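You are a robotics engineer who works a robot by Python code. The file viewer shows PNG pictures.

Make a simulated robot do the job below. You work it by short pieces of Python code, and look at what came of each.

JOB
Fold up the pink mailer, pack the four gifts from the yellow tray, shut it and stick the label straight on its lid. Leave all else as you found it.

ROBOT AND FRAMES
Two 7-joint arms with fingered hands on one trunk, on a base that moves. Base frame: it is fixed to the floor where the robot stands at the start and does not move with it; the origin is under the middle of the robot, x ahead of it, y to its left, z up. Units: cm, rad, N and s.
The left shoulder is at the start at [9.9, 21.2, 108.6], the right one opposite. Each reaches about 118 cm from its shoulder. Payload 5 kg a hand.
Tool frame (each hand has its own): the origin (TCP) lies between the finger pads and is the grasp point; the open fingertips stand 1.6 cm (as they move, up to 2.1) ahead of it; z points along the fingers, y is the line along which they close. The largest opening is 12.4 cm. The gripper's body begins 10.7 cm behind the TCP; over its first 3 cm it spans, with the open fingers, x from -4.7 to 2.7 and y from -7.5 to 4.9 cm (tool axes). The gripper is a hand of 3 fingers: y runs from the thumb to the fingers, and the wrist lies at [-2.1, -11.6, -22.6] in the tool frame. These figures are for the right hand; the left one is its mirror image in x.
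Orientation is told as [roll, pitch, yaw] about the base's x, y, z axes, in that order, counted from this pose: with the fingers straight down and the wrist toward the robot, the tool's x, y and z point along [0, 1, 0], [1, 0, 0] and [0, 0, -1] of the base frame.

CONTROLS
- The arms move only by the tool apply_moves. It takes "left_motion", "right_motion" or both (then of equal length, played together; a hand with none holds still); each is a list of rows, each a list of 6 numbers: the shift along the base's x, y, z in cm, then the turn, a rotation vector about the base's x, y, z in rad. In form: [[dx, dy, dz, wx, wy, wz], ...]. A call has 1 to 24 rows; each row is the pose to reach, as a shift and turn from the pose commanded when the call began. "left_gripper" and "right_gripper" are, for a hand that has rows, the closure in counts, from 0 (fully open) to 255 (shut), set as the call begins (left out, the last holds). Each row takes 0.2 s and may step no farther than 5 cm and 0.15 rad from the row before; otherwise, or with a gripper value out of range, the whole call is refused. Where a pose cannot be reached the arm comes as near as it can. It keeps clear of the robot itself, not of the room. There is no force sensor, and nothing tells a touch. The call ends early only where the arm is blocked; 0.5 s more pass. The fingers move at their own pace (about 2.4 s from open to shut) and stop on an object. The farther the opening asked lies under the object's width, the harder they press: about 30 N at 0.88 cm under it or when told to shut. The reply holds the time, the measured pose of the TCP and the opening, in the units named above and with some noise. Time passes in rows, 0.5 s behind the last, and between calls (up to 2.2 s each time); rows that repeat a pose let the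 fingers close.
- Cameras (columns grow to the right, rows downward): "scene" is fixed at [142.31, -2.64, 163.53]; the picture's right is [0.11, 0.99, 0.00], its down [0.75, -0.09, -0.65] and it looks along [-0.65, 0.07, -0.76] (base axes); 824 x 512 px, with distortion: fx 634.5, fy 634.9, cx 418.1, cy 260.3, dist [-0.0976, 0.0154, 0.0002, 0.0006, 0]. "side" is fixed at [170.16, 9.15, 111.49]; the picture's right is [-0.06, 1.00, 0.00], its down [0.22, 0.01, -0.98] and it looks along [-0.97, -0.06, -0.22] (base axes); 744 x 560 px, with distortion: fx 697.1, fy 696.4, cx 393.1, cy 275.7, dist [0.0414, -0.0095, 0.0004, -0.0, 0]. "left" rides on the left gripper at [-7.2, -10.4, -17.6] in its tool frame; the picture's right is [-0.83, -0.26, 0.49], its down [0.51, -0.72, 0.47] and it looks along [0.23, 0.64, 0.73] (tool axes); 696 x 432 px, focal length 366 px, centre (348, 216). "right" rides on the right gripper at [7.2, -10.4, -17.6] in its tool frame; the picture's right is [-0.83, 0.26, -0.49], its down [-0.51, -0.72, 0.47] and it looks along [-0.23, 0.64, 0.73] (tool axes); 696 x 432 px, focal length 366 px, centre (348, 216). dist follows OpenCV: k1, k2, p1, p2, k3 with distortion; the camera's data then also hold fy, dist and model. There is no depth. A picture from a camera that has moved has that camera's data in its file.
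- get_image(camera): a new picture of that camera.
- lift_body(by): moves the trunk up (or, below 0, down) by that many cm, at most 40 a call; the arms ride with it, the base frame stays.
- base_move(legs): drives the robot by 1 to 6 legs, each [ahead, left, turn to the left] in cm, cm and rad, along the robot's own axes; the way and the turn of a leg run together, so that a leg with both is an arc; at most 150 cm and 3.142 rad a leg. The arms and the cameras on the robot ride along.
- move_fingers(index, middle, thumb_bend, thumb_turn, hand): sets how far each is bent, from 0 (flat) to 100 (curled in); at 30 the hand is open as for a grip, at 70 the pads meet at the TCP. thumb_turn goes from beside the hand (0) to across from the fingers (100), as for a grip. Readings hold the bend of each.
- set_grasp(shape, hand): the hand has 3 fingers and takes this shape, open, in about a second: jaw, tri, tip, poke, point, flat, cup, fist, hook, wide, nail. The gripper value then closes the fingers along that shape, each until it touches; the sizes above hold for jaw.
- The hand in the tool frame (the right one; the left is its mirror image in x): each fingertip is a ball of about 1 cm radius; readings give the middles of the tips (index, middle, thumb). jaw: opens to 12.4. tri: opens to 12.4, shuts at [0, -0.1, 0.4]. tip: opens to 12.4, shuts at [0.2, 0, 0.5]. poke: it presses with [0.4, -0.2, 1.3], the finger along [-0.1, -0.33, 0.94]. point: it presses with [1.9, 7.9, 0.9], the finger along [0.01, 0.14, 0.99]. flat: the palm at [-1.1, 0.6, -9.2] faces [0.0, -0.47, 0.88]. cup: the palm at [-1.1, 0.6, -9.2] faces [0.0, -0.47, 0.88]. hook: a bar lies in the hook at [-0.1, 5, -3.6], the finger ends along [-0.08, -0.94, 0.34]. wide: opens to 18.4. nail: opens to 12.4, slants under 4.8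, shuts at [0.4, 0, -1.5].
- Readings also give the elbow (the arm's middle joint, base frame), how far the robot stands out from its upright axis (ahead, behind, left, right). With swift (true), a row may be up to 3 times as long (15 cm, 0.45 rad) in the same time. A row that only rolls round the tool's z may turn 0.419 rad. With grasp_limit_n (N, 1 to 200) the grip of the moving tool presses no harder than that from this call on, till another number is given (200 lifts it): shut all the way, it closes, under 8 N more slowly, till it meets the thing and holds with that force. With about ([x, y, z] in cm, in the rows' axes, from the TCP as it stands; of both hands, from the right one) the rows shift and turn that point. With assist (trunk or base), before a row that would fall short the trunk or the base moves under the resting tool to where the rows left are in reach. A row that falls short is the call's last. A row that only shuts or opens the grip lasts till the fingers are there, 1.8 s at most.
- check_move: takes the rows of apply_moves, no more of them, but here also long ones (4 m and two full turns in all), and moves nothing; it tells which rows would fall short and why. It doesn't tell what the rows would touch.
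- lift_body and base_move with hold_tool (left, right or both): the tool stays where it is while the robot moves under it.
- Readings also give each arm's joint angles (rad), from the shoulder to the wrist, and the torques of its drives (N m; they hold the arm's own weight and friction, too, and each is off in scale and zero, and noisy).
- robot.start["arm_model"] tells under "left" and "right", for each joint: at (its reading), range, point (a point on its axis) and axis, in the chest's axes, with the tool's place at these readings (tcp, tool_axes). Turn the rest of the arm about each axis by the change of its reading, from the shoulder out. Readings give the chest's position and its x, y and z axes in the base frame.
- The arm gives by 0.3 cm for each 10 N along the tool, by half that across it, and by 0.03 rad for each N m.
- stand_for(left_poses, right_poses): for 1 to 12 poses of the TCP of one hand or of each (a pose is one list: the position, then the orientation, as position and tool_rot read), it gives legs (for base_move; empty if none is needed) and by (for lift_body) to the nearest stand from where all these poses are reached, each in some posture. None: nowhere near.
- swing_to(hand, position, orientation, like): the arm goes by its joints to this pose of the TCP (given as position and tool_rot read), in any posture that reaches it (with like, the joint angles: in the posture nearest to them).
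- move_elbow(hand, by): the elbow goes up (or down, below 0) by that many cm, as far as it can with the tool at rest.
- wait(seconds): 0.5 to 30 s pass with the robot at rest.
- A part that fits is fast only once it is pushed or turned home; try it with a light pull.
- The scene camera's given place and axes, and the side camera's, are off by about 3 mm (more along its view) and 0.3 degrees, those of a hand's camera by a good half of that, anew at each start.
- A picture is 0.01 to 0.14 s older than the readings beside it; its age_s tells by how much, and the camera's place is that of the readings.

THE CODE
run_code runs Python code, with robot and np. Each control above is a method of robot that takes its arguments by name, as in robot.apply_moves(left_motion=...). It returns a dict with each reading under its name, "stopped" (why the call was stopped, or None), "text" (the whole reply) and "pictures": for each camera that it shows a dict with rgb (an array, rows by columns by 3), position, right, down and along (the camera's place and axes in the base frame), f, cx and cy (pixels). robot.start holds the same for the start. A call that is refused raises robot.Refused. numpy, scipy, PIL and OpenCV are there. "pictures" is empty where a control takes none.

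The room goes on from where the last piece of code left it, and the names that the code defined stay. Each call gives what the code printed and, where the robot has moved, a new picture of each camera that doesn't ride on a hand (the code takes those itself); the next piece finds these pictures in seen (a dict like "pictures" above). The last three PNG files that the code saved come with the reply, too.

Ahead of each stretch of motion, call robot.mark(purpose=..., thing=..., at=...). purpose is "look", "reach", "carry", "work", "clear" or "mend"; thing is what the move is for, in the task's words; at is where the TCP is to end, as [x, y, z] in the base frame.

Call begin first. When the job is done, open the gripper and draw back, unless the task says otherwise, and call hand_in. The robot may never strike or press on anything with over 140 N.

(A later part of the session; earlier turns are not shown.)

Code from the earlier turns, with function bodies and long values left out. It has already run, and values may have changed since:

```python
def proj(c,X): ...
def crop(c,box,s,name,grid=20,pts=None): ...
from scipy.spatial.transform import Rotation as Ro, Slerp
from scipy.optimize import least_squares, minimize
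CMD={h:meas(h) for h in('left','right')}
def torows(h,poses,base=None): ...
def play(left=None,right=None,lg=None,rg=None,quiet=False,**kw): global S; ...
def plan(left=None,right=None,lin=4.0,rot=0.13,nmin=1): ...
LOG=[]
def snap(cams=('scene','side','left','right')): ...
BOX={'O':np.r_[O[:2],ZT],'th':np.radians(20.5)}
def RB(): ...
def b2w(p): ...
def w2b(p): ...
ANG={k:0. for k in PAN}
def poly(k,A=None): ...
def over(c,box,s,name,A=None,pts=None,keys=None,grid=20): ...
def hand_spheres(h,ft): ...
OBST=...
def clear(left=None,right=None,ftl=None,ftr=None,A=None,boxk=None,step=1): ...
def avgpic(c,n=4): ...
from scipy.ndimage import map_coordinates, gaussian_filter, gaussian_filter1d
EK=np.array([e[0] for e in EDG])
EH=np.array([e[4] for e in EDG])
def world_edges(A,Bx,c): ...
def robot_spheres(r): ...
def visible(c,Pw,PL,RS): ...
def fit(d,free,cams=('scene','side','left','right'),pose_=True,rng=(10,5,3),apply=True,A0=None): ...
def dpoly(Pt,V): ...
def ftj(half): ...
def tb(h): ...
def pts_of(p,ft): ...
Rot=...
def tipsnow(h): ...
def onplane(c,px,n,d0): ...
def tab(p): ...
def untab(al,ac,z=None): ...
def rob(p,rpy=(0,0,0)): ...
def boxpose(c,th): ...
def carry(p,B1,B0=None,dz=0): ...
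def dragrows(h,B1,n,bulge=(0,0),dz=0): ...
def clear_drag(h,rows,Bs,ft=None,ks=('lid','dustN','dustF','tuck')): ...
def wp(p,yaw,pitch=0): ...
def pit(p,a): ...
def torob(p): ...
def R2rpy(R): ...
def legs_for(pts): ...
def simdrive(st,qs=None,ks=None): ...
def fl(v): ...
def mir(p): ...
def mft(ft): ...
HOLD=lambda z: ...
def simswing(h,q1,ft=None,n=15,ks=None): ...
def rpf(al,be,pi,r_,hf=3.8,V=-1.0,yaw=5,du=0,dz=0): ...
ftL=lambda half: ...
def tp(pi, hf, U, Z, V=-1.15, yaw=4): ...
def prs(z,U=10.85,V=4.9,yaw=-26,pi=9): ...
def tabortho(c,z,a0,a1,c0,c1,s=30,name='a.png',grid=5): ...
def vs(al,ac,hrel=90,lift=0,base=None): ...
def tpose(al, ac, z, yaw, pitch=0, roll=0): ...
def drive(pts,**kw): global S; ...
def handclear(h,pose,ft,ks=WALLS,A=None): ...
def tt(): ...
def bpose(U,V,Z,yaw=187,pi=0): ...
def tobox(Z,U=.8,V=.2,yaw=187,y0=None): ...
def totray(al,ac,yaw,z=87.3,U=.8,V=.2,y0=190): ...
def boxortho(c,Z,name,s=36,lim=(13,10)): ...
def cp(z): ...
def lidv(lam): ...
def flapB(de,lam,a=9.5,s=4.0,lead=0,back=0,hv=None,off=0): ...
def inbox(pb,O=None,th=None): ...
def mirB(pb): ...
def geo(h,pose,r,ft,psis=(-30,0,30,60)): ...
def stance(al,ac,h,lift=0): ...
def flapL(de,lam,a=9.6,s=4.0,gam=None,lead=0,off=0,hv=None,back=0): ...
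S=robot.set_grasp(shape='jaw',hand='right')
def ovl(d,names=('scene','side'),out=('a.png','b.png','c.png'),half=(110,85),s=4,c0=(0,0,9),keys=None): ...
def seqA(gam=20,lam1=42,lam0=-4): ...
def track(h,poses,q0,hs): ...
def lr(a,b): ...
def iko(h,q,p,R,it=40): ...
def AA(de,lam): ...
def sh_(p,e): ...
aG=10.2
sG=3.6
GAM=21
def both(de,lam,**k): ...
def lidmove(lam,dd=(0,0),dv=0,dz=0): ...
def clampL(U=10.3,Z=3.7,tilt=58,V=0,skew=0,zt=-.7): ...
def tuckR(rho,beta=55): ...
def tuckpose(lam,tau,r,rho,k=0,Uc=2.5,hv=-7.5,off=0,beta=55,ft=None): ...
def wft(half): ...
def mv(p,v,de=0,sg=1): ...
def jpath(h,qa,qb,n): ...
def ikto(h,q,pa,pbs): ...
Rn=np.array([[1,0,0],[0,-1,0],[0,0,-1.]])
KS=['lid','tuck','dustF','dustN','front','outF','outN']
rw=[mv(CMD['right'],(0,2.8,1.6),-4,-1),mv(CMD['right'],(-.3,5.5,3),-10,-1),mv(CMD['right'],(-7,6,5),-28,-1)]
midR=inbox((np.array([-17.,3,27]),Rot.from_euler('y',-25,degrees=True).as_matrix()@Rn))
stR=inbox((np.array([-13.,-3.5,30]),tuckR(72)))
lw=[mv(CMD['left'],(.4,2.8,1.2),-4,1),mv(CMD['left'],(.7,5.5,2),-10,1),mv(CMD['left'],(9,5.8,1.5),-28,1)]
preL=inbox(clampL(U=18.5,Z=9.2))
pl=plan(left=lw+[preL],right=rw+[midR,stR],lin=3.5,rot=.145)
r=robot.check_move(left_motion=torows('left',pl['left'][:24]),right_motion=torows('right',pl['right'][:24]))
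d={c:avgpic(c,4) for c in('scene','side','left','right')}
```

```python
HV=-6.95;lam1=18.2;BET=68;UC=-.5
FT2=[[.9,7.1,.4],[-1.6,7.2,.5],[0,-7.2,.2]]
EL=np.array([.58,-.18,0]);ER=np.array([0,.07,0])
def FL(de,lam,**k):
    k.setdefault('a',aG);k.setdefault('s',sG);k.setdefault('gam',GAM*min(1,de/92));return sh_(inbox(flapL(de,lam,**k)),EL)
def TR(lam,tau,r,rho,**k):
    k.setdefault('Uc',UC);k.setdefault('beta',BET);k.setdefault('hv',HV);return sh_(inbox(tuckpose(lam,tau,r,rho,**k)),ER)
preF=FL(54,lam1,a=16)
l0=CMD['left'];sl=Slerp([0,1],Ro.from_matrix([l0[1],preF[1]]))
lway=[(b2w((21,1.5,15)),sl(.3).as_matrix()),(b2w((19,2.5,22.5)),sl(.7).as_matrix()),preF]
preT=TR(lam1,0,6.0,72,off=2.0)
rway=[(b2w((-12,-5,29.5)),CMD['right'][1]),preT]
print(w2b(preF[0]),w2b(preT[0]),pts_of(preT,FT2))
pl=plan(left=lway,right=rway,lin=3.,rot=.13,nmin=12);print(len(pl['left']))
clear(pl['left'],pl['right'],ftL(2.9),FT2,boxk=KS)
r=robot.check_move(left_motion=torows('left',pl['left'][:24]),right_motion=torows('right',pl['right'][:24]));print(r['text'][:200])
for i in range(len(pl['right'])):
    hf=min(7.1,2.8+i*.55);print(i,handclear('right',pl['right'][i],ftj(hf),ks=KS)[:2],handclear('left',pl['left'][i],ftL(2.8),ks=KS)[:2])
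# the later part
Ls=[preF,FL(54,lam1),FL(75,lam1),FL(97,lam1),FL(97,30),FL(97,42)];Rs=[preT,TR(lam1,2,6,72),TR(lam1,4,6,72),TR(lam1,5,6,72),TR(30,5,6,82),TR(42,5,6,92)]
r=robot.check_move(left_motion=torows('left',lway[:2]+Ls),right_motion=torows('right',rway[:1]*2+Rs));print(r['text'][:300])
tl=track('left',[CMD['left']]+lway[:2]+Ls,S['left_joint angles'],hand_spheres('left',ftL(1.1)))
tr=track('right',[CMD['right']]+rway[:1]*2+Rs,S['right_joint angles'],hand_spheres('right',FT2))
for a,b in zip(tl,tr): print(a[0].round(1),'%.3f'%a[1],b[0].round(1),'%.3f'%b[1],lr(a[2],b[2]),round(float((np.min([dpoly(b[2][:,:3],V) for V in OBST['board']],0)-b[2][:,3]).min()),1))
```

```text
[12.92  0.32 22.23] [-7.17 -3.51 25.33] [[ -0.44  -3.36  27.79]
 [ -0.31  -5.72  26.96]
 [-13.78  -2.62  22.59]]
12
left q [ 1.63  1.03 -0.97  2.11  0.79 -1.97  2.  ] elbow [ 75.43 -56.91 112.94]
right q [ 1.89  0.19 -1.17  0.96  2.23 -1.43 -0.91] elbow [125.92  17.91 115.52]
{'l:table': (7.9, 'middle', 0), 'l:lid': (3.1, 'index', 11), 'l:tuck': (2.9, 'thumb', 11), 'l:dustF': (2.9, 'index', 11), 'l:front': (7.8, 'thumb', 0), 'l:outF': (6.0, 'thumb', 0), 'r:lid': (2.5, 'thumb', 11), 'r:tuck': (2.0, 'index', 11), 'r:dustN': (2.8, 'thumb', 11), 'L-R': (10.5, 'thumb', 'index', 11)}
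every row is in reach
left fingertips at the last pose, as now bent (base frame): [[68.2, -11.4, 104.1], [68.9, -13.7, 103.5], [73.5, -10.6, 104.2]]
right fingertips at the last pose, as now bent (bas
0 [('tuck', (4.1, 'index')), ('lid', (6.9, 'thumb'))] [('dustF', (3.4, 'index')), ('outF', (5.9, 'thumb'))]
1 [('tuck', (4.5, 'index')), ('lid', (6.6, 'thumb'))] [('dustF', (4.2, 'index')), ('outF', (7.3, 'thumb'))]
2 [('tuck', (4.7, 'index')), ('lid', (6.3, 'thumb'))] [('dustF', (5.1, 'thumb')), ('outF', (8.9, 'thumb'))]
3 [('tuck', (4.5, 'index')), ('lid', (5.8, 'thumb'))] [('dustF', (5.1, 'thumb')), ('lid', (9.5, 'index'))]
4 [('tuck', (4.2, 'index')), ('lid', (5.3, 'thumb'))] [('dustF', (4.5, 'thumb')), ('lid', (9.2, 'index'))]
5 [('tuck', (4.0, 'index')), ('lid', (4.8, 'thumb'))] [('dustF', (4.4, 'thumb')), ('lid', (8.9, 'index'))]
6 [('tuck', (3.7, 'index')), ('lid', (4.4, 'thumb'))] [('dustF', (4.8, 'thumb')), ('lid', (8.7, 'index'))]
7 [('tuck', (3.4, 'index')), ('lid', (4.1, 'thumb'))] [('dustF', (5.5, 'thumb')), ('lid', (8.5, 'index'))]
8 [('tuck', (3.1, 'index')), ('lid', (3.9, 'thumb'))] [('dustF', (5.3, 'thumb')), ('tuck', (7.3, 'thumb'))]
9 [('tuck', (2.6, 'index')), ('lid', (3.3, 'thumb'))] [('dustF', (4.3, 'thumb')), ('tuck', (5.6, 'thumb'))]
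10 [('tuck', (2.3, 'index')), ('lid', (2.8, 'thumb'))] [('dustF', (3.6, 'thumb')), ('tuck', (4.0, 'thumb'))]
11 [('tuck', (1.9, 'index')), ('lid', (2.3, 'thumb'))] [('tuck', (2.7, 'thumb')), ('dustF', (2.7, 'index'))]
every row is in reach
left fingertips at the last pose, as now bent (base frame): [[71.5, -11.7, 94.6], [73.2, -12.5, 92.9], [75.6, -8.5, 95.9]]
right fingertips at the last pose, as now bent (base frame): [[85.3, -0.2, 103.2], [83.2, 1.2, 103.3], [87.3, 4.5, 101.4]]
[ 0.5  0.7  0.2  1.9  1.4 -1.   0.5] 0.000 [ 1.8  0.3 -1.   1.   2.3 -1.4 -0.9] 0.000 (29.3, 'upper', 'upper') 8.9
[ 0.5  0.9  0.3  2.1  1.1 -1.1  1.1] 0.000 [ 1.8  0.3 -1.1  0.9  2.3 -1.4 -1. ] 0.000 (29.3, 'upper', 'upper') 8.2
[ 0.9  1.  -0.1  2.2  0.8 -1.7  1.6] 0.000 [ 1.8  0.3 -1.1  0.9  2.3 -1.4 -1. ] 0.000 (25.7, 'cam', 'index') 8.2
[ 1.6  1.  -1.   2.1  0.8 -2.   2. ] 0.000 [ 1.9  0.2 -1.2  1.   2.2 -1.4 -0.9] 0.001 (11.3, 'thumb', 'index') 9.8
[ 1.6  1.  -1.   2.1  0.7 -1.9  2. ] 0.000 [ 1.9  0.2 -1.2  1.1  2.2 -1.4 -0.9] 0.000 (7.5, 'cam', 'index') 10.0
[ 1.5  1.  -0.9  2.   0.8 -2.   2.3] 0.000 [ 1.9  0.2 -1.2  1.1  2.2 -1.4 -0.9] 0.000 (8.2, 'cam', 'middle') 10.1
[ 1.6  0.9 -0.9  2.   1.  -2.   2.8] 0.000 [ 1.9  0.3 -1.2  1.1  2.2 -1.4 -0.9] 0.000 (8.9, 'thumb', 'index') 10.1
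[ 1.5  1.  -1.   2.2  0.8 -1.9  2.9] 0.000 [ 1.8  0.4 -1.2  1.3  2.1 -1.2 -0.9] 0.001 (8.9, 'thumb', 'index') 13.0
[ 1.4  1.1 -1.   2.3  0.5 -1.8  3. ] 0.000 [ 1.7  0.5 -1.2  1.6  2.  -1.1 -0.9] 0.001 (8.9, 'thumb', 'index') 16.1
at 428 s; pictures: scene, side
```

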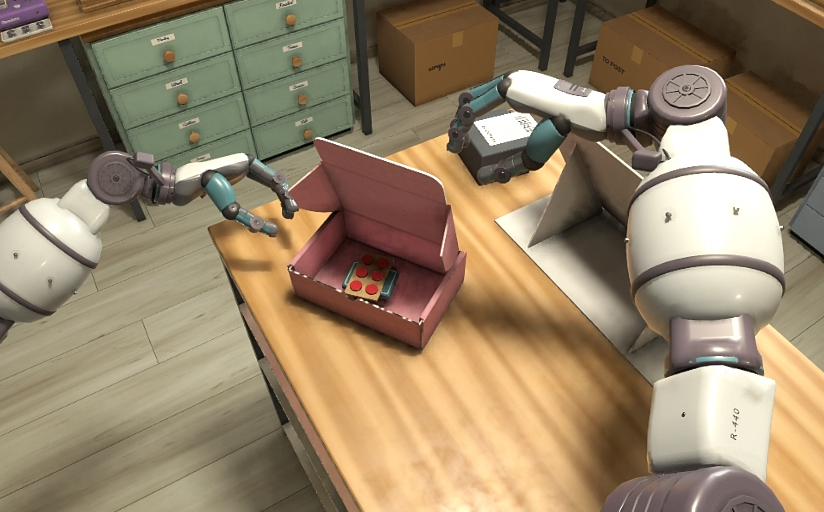

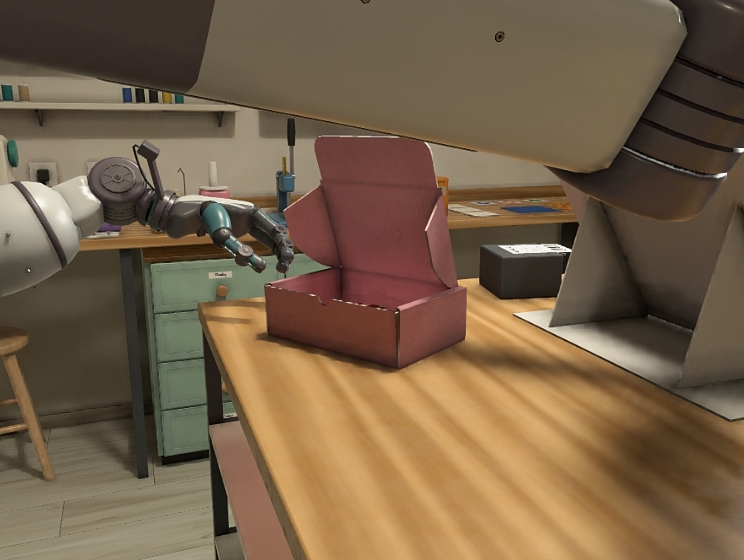

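```python
robot.mark(purpose='mend',thing='left dust flap that slipped out of the pink mailer',at=FL(54,lam1)[0].tolist())
play(pl['left'],pl['right'],rg=0)
print(tb('left'),tb('right'),S['left_joint angles'],S['right_joint angles'])
print(pts_of(inbox(flapL(54,lam1,a=16,s=sG,gam=GAM*54/92)),ftL(2.8)))
d=snap();fit(d,['front','back','lid','dustF','dustN','tuck'],rng=(6,3));ovl(d,('scene','left','right'))
```

```text
left [ 70.94 -11.57 104.44] [-0.26  0.02 -2.83] err [ 0.63 -0.2   0.11] 0.006 w 3.3 [60.0, 60.0, 59.0, 100.0] elb [75.71, -56.28, 110.66]
right [ 78.45   7.57 107.39] [ 0.34 -0.36 -2.29] err [ 0.07  0.15 -0.04] 0.005 w 11.68 [30.0, 30.0, 34.0, 97.0] elb [125.67, 17.7, 115.36]
[[14.2  -1.52 22.04]
 [15.57  0.47 21.45]
 [10.52  2.56 22.18]] [[ -0.6   -3.37  27.7 ]
 [ -0.5   -5.67  26.89]
 [-14.01  -2.7   22.52]] [1.545, 0.997, -0.86, 2.136, 0.745, -2.012, 1.963] [1.876, 0.19, -1.152, 0.955, 2.208, -1.445, -0.906]
[[14.33 -1.53 21.89]
 [15.77  0.35 21.29]
 [10.43  2.57 21.92]]
fit n 1495 med 0.81 shift [-0.15  0.11] dth 0.15 {'front': (np.float64(86.6), np.float64(0.3)), 'back': (np.float64(93.3), np.float64(0.2)), 'lid': (np.float64(14.6), np.float64(0.3)), 'dustF': (np.float64(51.5), np.float64(0.6)), 'dustN': (np.float64(81.0), np.float64(0.4)), 'tuck': (np.float64(0.7), np.float64(0.5))}
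at 432 s; pictures: scene, side, a.png, b.png, c.png
```

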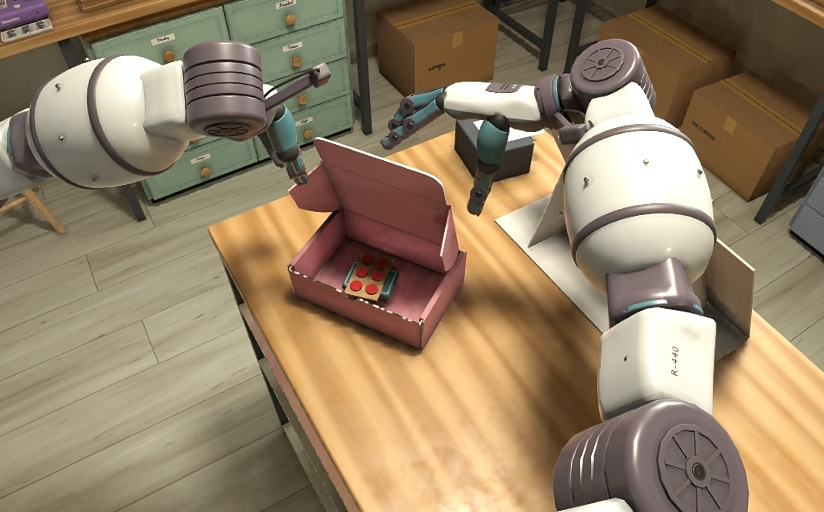

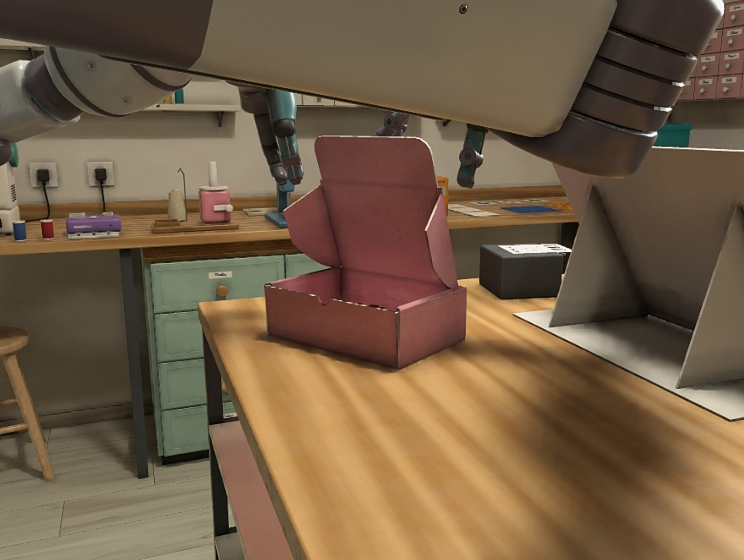

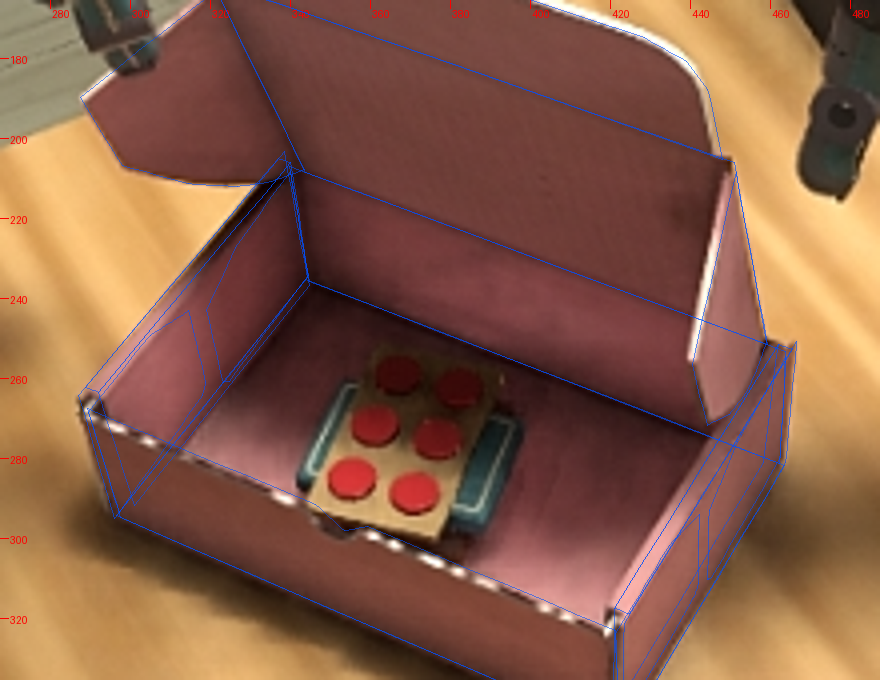

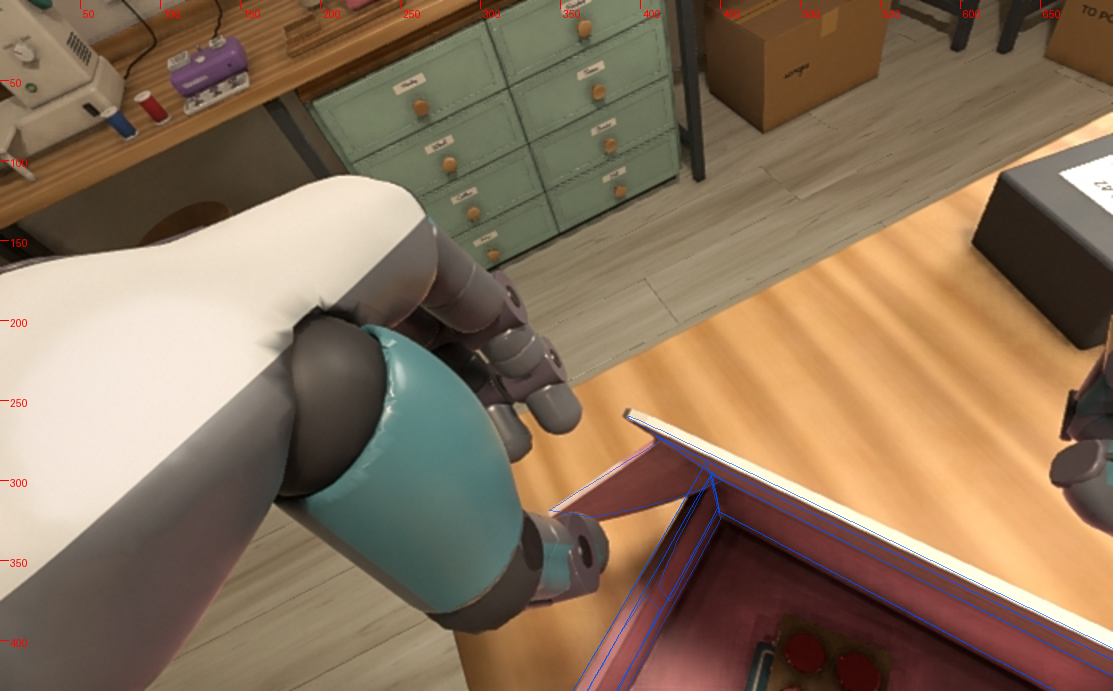

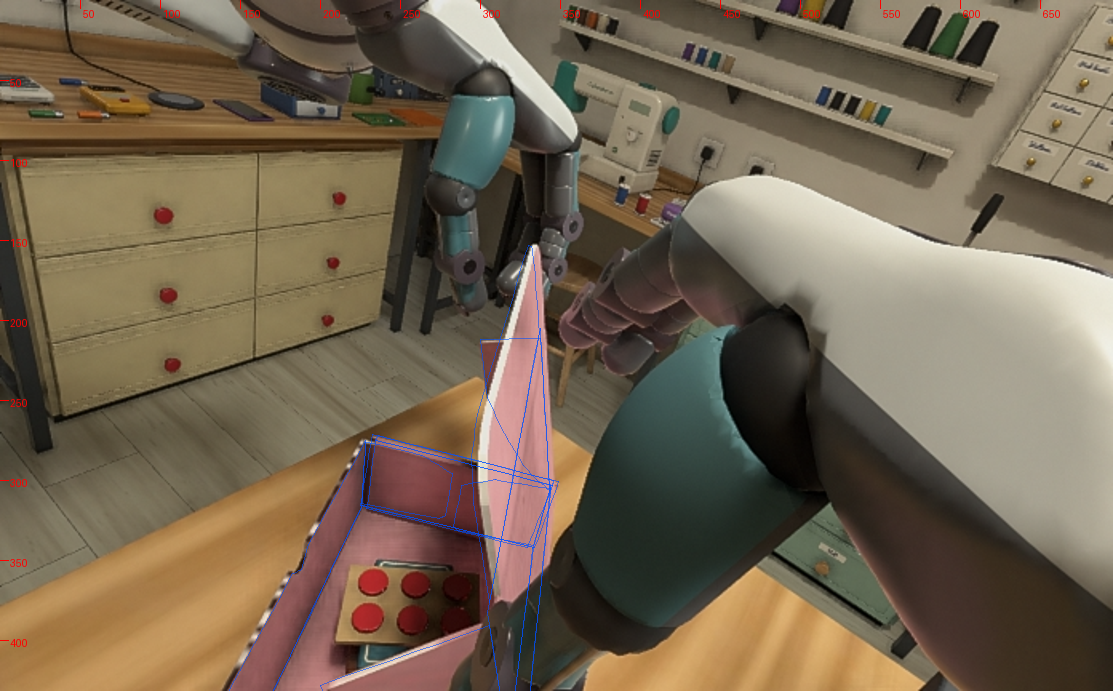

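```python
EL=np.array([.6,-.19,.05]);ER=np.array([.05,.12,0]);HV=-7.0;lam1=18.0
play([FL(52,lam1,a=13),FL(52,lam1)],[TR(lam1,0,6.0,72,off=1.1),TR(lam1,0,6.0,72,off=.25)])
play([CMD['left']],lg=255,grasp_limit_n=200)
print(tb('left'),tb('right'))
print(tipsnow('left'))
d=snap();fit(d,['back','lid','dustF','dustN','tuck'],rng=(6,3));ovl(d,('scene','left','right'))
```

```text
left [ 69.39 -10.45  98.97] [-0.25  0.01 -2.86] err [ 0.58 -0.15  0.16] 0.008 w 3.3 [60.0, 60.0, 59.0, 100.0] elb [75.97, -57.03, 110.24]
right [ 79.77   6.72 106.86] [ 0.34 -0.36 -2.29] err [ 0.    0.15 -0.04] 0.002 w 11.68 [30.0, 30.0, 34.0, 97.0] elb [127.53, 18.83, 114.61]
left [ 69.37 -10.42  98.97] [-0.25  0.   -2.86] err [ 0.56 -0.12  0.16] 0.009 w 0.0 [70.0, 71.0, 69.0, 100.0] elb [75.97, -57.03, 110.24]
[[12.85 -2.19 16.64]
 [14.14 -0.41 15.97]
 [11.91 -0.48 16.56]] [[ -0.53  -1.92  27.15]
 [ -0.44  -4.22  26.34]
 [-13.94  -1.21  21.97]]
[[12.8  -2.07 16.6 ]
 [14.09 -0.24 15.9 ]
 [11.9  -0.38 16.5 ]]
fit n 1445 med 0.85 shift [-0.1  0.2] dth 0.14 {'back': (np.float64(92.7), np.float64(0.2)), 'lid': (np.float64(15.2), np.float64(0.3)), 'dustF': (np.float64(54.1), np.float64(0.5)), 'dustN': (np.float64(80.5), np.float64(0.4)), 'tuck': (np.float64(-0.5), np.float64(0.4))}
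at 438 s; pictures: scene, side, a.png, b.png, c.png
```

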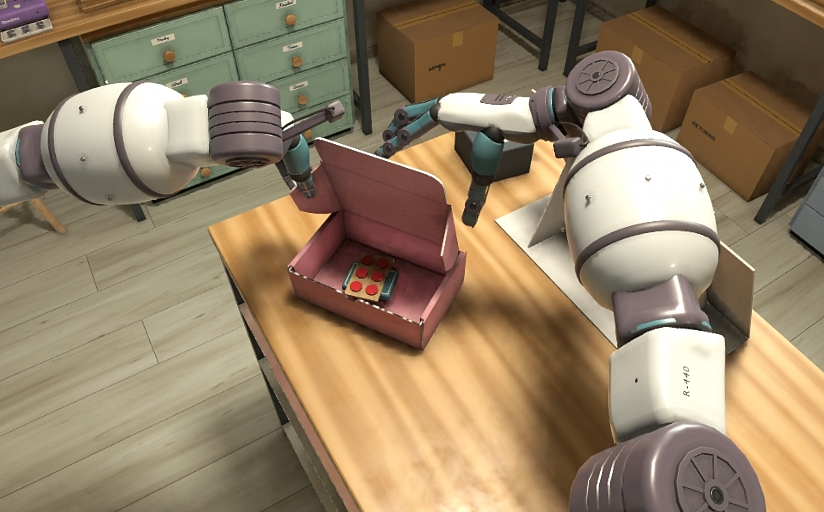

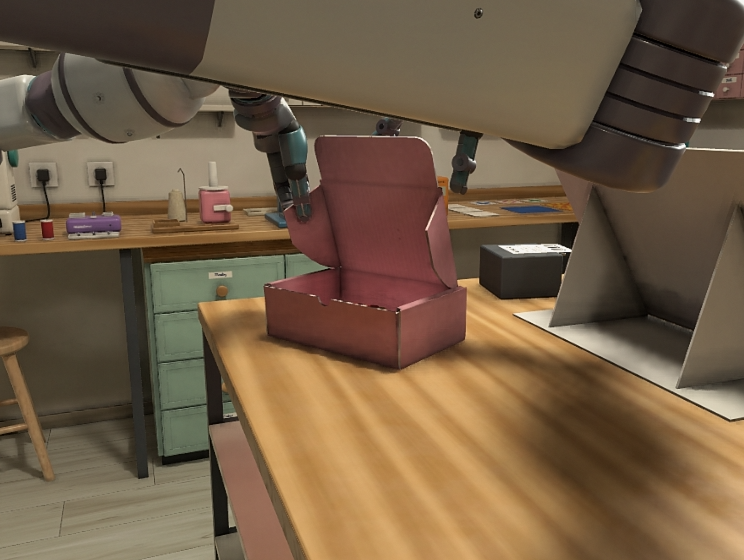

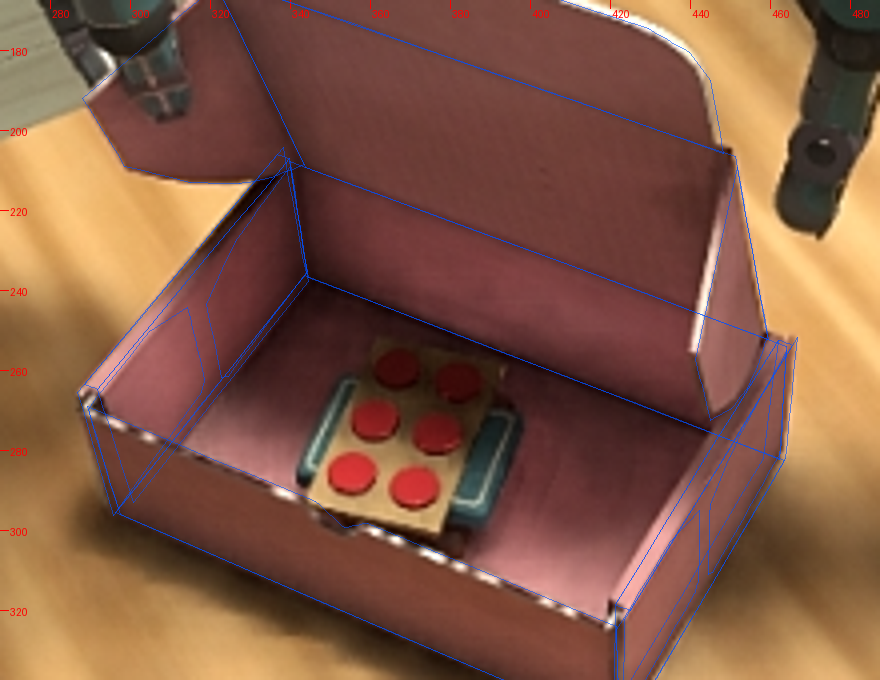

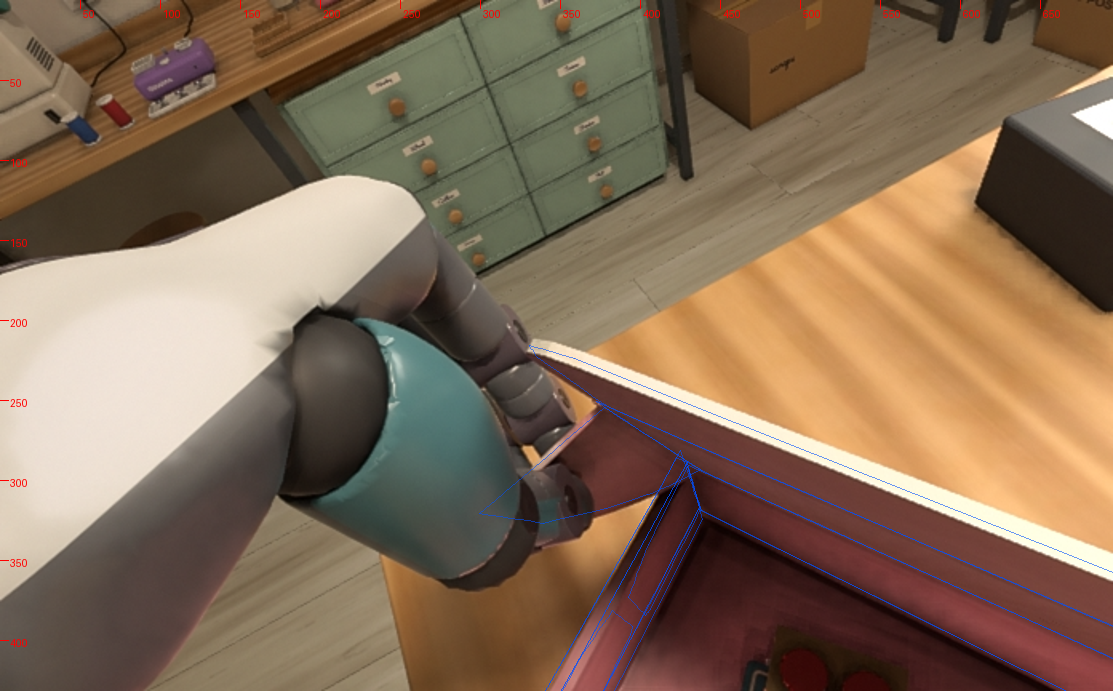

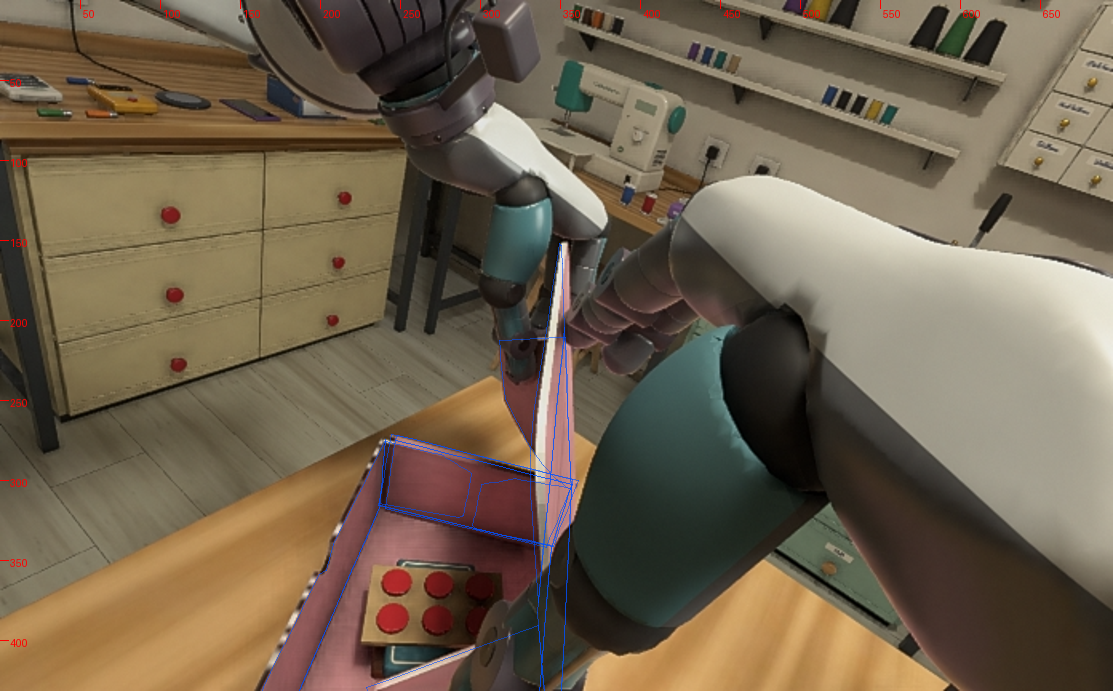

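```python
HV=float(poly('lid')[0,1]);print(HV,tb('left'),tb('right'))
des=np.linspace(52,98,8)[1:]
Ls=[FL(de,17.5) for de in des];Rs=[TR(17.5,1+5*(de-52)/46,6.0,72) for de in des]
r=robot.check_move(left_motion=torows('left',Ls),right_motion=torows('right',Rs));print(r['text'][:60])
if r['text'].startswith('every row'):
    play(Ls,Rs)
    ANG.update(dustF=92,tuck=4)
    d=snap();fit(d,['back','lid','dustF','dustN','tuck'],rng=(10,6,3));ovl(d,('scene','side','right'))
    print(tb('left'),tb('right'),S['left_joint angles'])
```

```text
-7.052521117484588 [[12.95 -2.42 16.64]
 [14.24 -0.64 15.97]
 [12.   -0.7  16.56]] [[ -0.44  -2.11  27.15]
 [ -0.36  -4.41  26.34]
 [-13.85  -1.38  21.97]]
every row is in reach
left fingertips at the last pose, as n
left [71.67 -8.77 98.67] [-0.33  0.38 -2.14] err [ 0.63 -0.26  0.07] 0.009 w 0.0 [71.0, 71.0, 69.0, 100.0] elb [75.66, -53.67, 110.46]
right [ 80.71   6.4  106.6 ] [ 0.34 -0.36 -2.29] err [ 0.21  0.2  -0.15] 0.004 w 11.68 [30.0, 30.0, 34.0, 97.0] elb [128.27, 19.25, 113.73]
fit n 1151 med 0.87 shift [0.29 1.08] dth -4.50 {'back': (np.float64(89.2), np.float64(0.3)), 'lid': (np.float64(19.7), np.float64(0.5)), 'dustF': (np.float64(102.9), np.float64(0.6)), 'dustN': (np.float64(79.9), np.float64(0.5)), 'tuck': (np.float64(-1.3), np.float64(0.5))}
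[[10.56 -1.35 16.18]
 [10.07  0.69 15.42]
 [ 8.84 -0.76 16.72]] [[ -0.82  -2.43  26.96]
 [ -0.5   -4.58  26.1 ]
 [-14.19  -2.61  21.73]] [1.593, 0.949, -0.991, 2.005, 1.018, -1.998, 2.815]
at 442 s; pictures: scene, side, a.png, b.png, c.png
```

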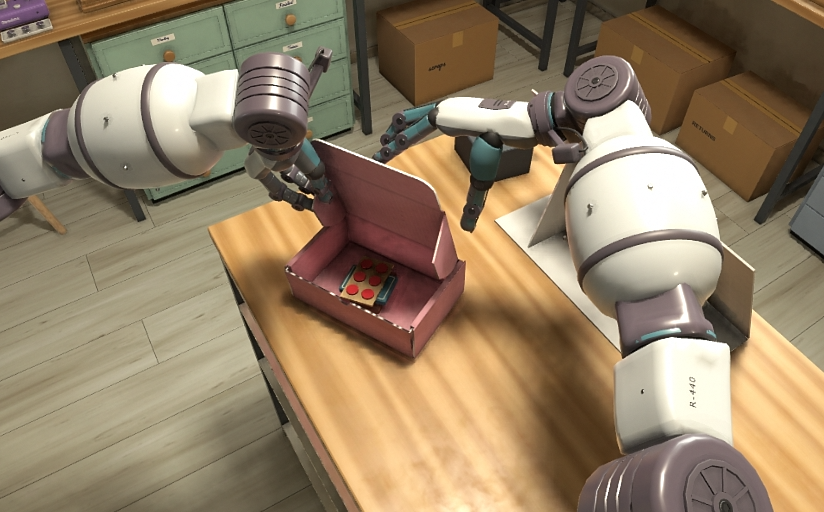

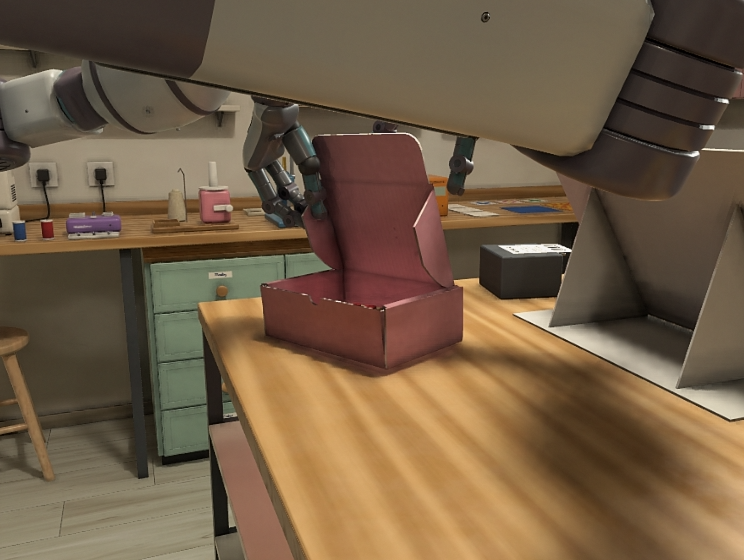

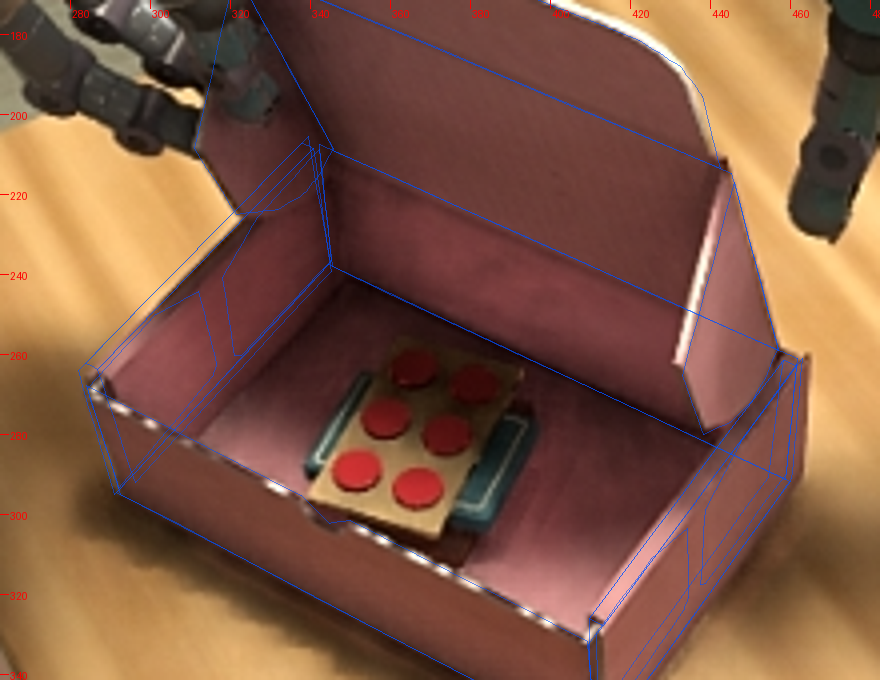

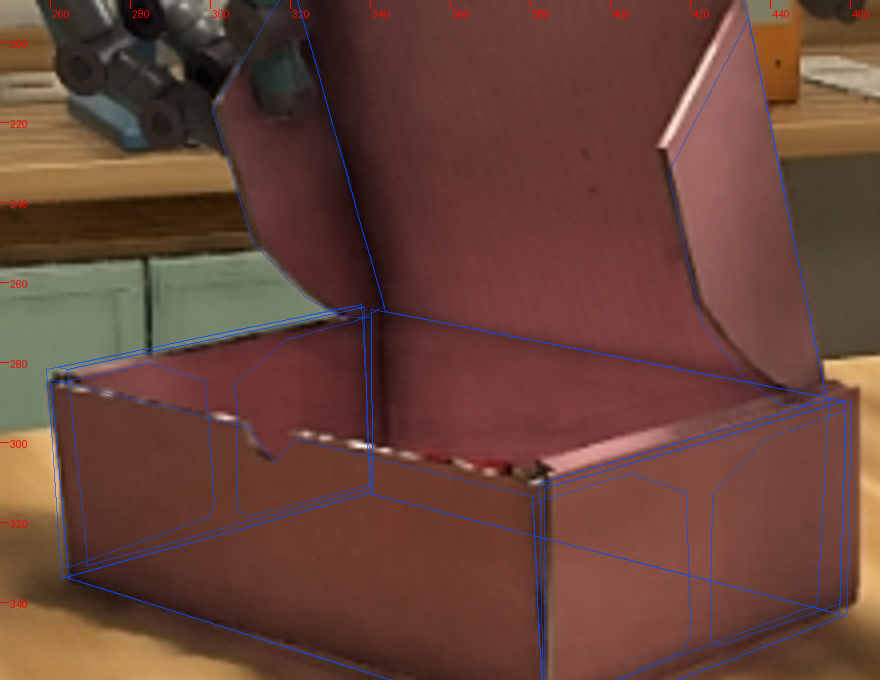

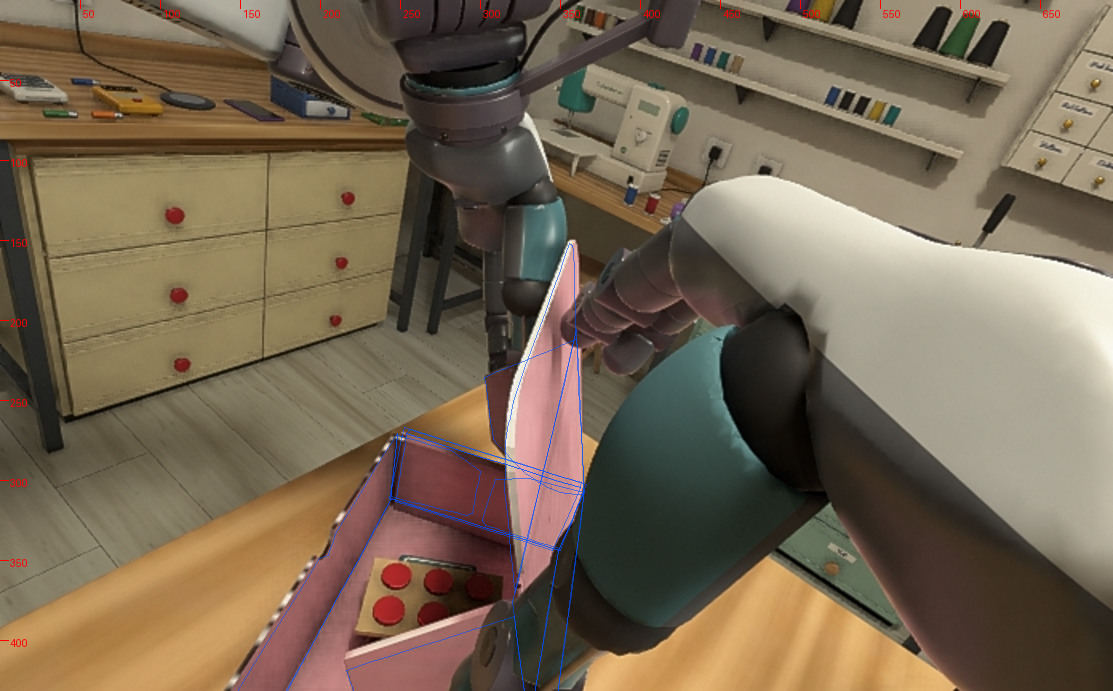

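```python
HL0,HR0=CMD['left'],CMD['right'];lamA=ANG['lid']-(90-ANG['back']);print(lamA)
H0=np.array([0,poly('lid')[0,1],7.48]);BX0=dict(O=BOX['O'].copy(),th=BOX['th']);HV=H0[1];print(H0)
lams=[22,26,30]
Ls=[lidmove(l,(-4*(l-lamA)/(30-lamA),0),dz=-.1)[0] for l in lams];Rs=[TR(l,2,5.9,72+(l-18)*.83) for l in lams]
print([pts_of(p,FT2)[0] for p in Rs])
r=robot.check_move(left_motion=torows('left',Ls),right_motion=torows('right',Rs));print(r['text'][:60])
if r['text'].startswith('every row'):
    robot.mark(purpose='work',thing='lid of the pink mailer (lower it, flaps inside)',at=Rs[-1][0].tolist())
    play(Ls,Rs)
    ANG.update(lid=31,dustF=98,dustN=85,tuck=2)
    d=snap();fit(d,['back','lid','dustF','dustN','tuck'],rng=(10,6,3));ovl(d,('scene','side','right'))
    print(tb('left'),tb('right'),S['left_joint angles'])
```

```text
18.934618004566317
[ 0.   -7.5   7.48]
[array([-0.37, -0.56, 26.62]), array([-0.37,  0.76, 26.09]), array([-0.37,  2.04, 25.47])]
every row is in reach
left fingertips at the last pose, as n
left [72.9  -9.8  97.51] [-0.54  0.36 -2.29] err [ 0.71 -0.12  0.37] 0.009 w 0.0 [71.0, 71.0, 69.0, 100.0] elb [76.29, -57.84, 110.08]
right [ 84.07   3.56 105.04] [ 0.15 -0.38 -2.3 ] err [ 0.11  0.18 -0.14] 0.004 w 11.65 [30.0, 30.0, 34.0, 97.0] elb [135.56, 22.94, 111.95]
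fit n 1245 med 0.79 shift [-0.48  0.82] dth -4.15 {'back': (np.float64(90.8), np.float64(0.2)), 'lid': (np.float64(26.8), np.float64(0.3)), 'dustF': (np.float64(96.1), np.float64(0.8)), 'dustN': (np.float64(86.2), np.float64(0.6)), 'tuck': (np.float64(2.7), np.float64(0.3))}
[[10.99  0.32 15.22]
 [10.76  2.01 14.18]
 [ 9.26  0.81 15.58]] [[ -0.25   1.04  25.38]
 [  0.07  -1.23  24.91]
 [-13.54   0.01  20.05]] [1.524, 1.028, -1.021, 2.168, 0.827, -1.876, 2.85]
at 446 s; pictures: scene, side, a.png, b.png, c.png
```

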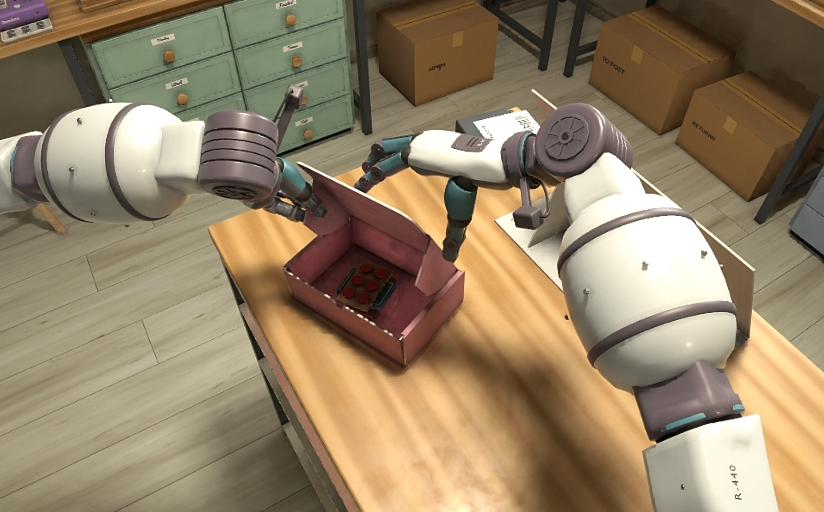

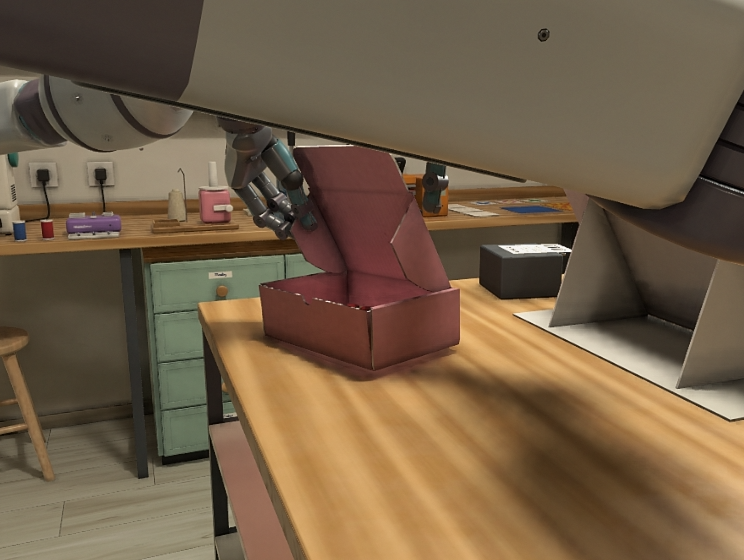

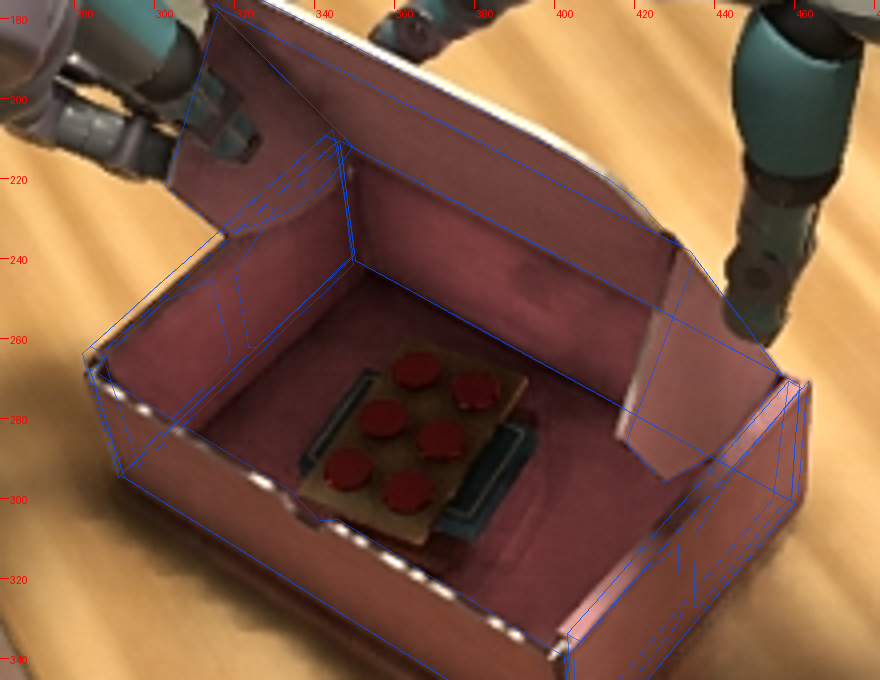

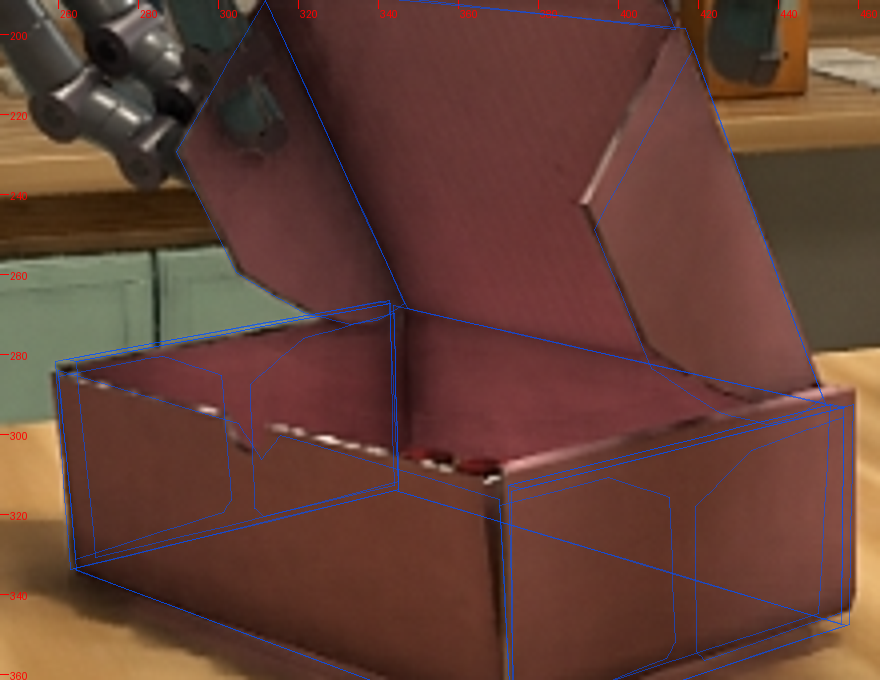

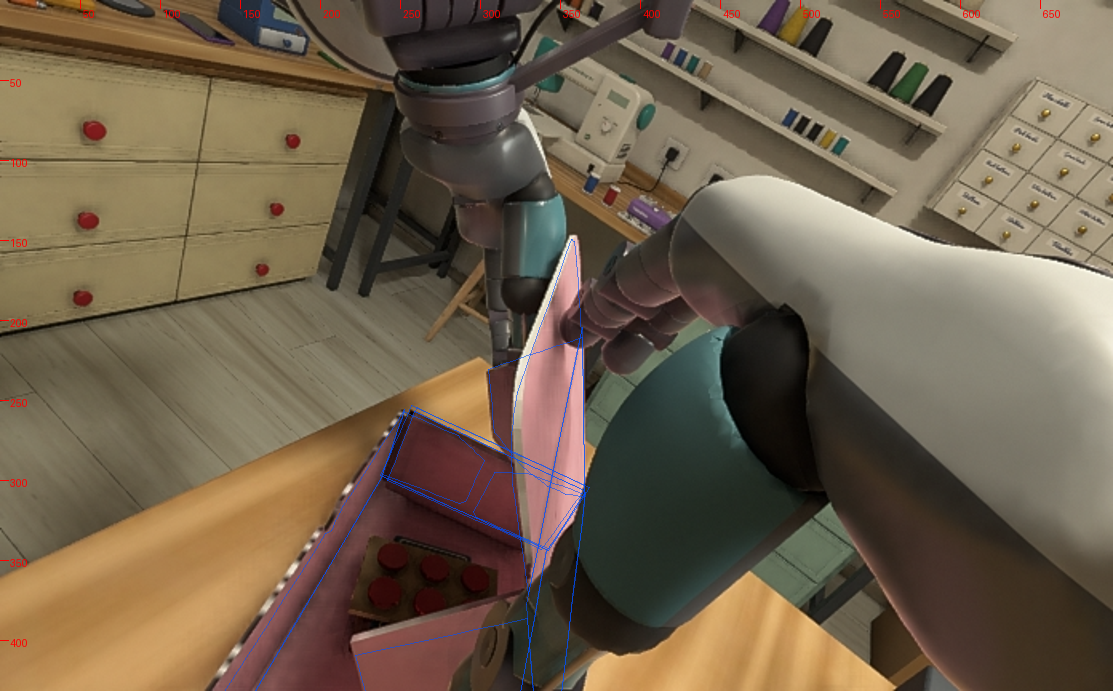

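```python
def tcam(c,Rt,t0,dz):
    """camera as seen from the untilted box"""
    o=dict(c);o['position']=Rt.T@(np.array(c['position'])-t0-[0,0,dz])+t0
    for k in('right','down','along'): o[k]=Rt.T@np.array(c[k])
    return o
TILT=np.zeros(3)
def fit6(d,free,cams=('scene','side','left','right'),rng=(8,5,3),apply=True,tilt0=None):
    global TILT
    A=dict(ANG);Bx=dict(O=BOX['O'].copy(),th=BOX['th']);RS=robot_spheres(d['S']);nf=len(free)
    def st(x):
        a=dict(A);a.update({k:A[k]+x[6+i] for i,k in enumerate(free)});b=dict(O=Bx['O']+[x[0],x[1],0],th=Bx['th']+np.radians(x[2]))
        Rt=Rot.from_rotvec(Rot.from_euler('z',b['th']).apply(np.radians([x[3],x[4],0]))).as_matrix();return a,b,(lambda c:tcam(c,Rt,b['O'],x[5]))
    x=np.zeros(6+nf);x[3:6]=TILT if tilt0 is None else tilt0
    IM={c:gaussian_filter(np.log(d[c]['rgb'].astype(float)+12),(.6,.6,0)) for c in cams}
    for R_ in rng:
        a,b,T=st(x);M=[]
        for cn in cams:
            c=T(d[cn]);Pw,Ew,Nw,PL=world_edges(a,b,c);vis=visible(c,Pw,PL,RS)
            hv=np.array([not h or (k!='base' and abs(a[k])>25) for k,h in zip(EK,EH)]);idx=np.where(vis&hv)[0]
            if not len(idx): continue
            uv=proj(c,Pw[idx]);t=proj(c,Pw[idx]+Ew[idx]*.1)-uv;t/=np.linalg.norm(t,axis=1)[:,None];n=np.c_[t[:,1],-t[:,0]];n*=np.sign((n*(proj(c,Pw[idx]+Nw[idx]*.1)-uv)).sum(1))[:,None]
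            H,W_=IM[cn].shape[:2];ok=(uv[:,0]>4)&(uv[:,0]<W_-5)&(uv[:,1]>4)&(uv[:,1]<H-5);idx,uv,n=idx[ok],uv[ok],n[ok]
            if not len(idx): continue
            s=np.arange(-R_-2,R_+2.01,.25);Q=uv[:,None]+n[:,None]*s[None,:,None]
            V=np.stack([map_coordinates(IM[cn][...,j],[Q[...,1],Q[...,0]],order=1,mode='nearest') for j in range(3)],-1)
            G=np.gradient(V,.25,axis=1);g=np.linalg.norm(G,axis=2)+2*np.abs(G[...,2]-G[...,1])
            pk=((V[...,2]-V[...,1])>-.13)&((V[...,0]-V[...,1])>.13)
            g=g*np.roll(pk,7,1)*np.exp(-.5*(s/(R_*.8))**2);g[:,:8]=0;g[:,-8:]=0
            j=g.argmax(1);good=g.max(1)>.035
            M.append((cn,idx[good],(uv+n*s[j][:,None])[good],n[good]))
        def rs(x):
            a,b,T=st(x);r=[]
            for cn,idx,q,n in M:
                if len(idx): c=T(d[cn]);r.append(((proj(c,world_edges(a,b,c)[0][idx])-q)*n).sum(1))
            return np.r_[np.concatenate(r),x[:6]*.2,x[6:]*.02]
        so=least_squares(rs,x,loss='cauchy',f_scale=max(.7,R_/5),max_nfev=15);x=so.x
    a,b,T=st(x)
    print('fit6 n',len(so.fun),'med %.2f'%np.median(np.abs(so.fun)),'shift',x[:2]@RB()[:2,:2],'dth %.2f'%x[2],'rotU %.1f rotV %.1f dz %.2f'%tuple(x[3:6]),{k:round(float(a[k]),1) for k in free})
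    if apply: ANG.update(a);BOX.update(b);TILT=x[3:6].copy()
    return {**d,**{c:T(d[c]) for c in cams}}
dT=fit6(d,['front','back','lid','dustF','dustN','tuck'],rng=(8,6,4,3),tilt0=[1,2.5,.6]);ovl(dT,('scene','side','right'))
print(tb('left'),tb('right'),tab(BOX['O']),np.degrees(BOX['th'])+90-24.7)
```

```text
fit6 n 1463 med 0.68 shift [-0.61  0.13] dth -1.29 rotU 0.1 rotV 2.8 dz 0.38 {'front': 85.9, 'back': 92.0, 'lid': 25.4, 'dustF': 96.7, 'dustN': 85.9, 'tuck': 2.4}
[[11.59  0.45 15.22]
 [11.32  2.14 14.18]
 [ 9.85  0.9  15.58]] [[  0.33   0.91  25.38]
 [  0.7   -1.35  24.91]
 [-12.93  -0.41  20.05]] [29.66 18.64] -68.3741200295144
at 446 s; pictures: a.png, b.png, c.png
```

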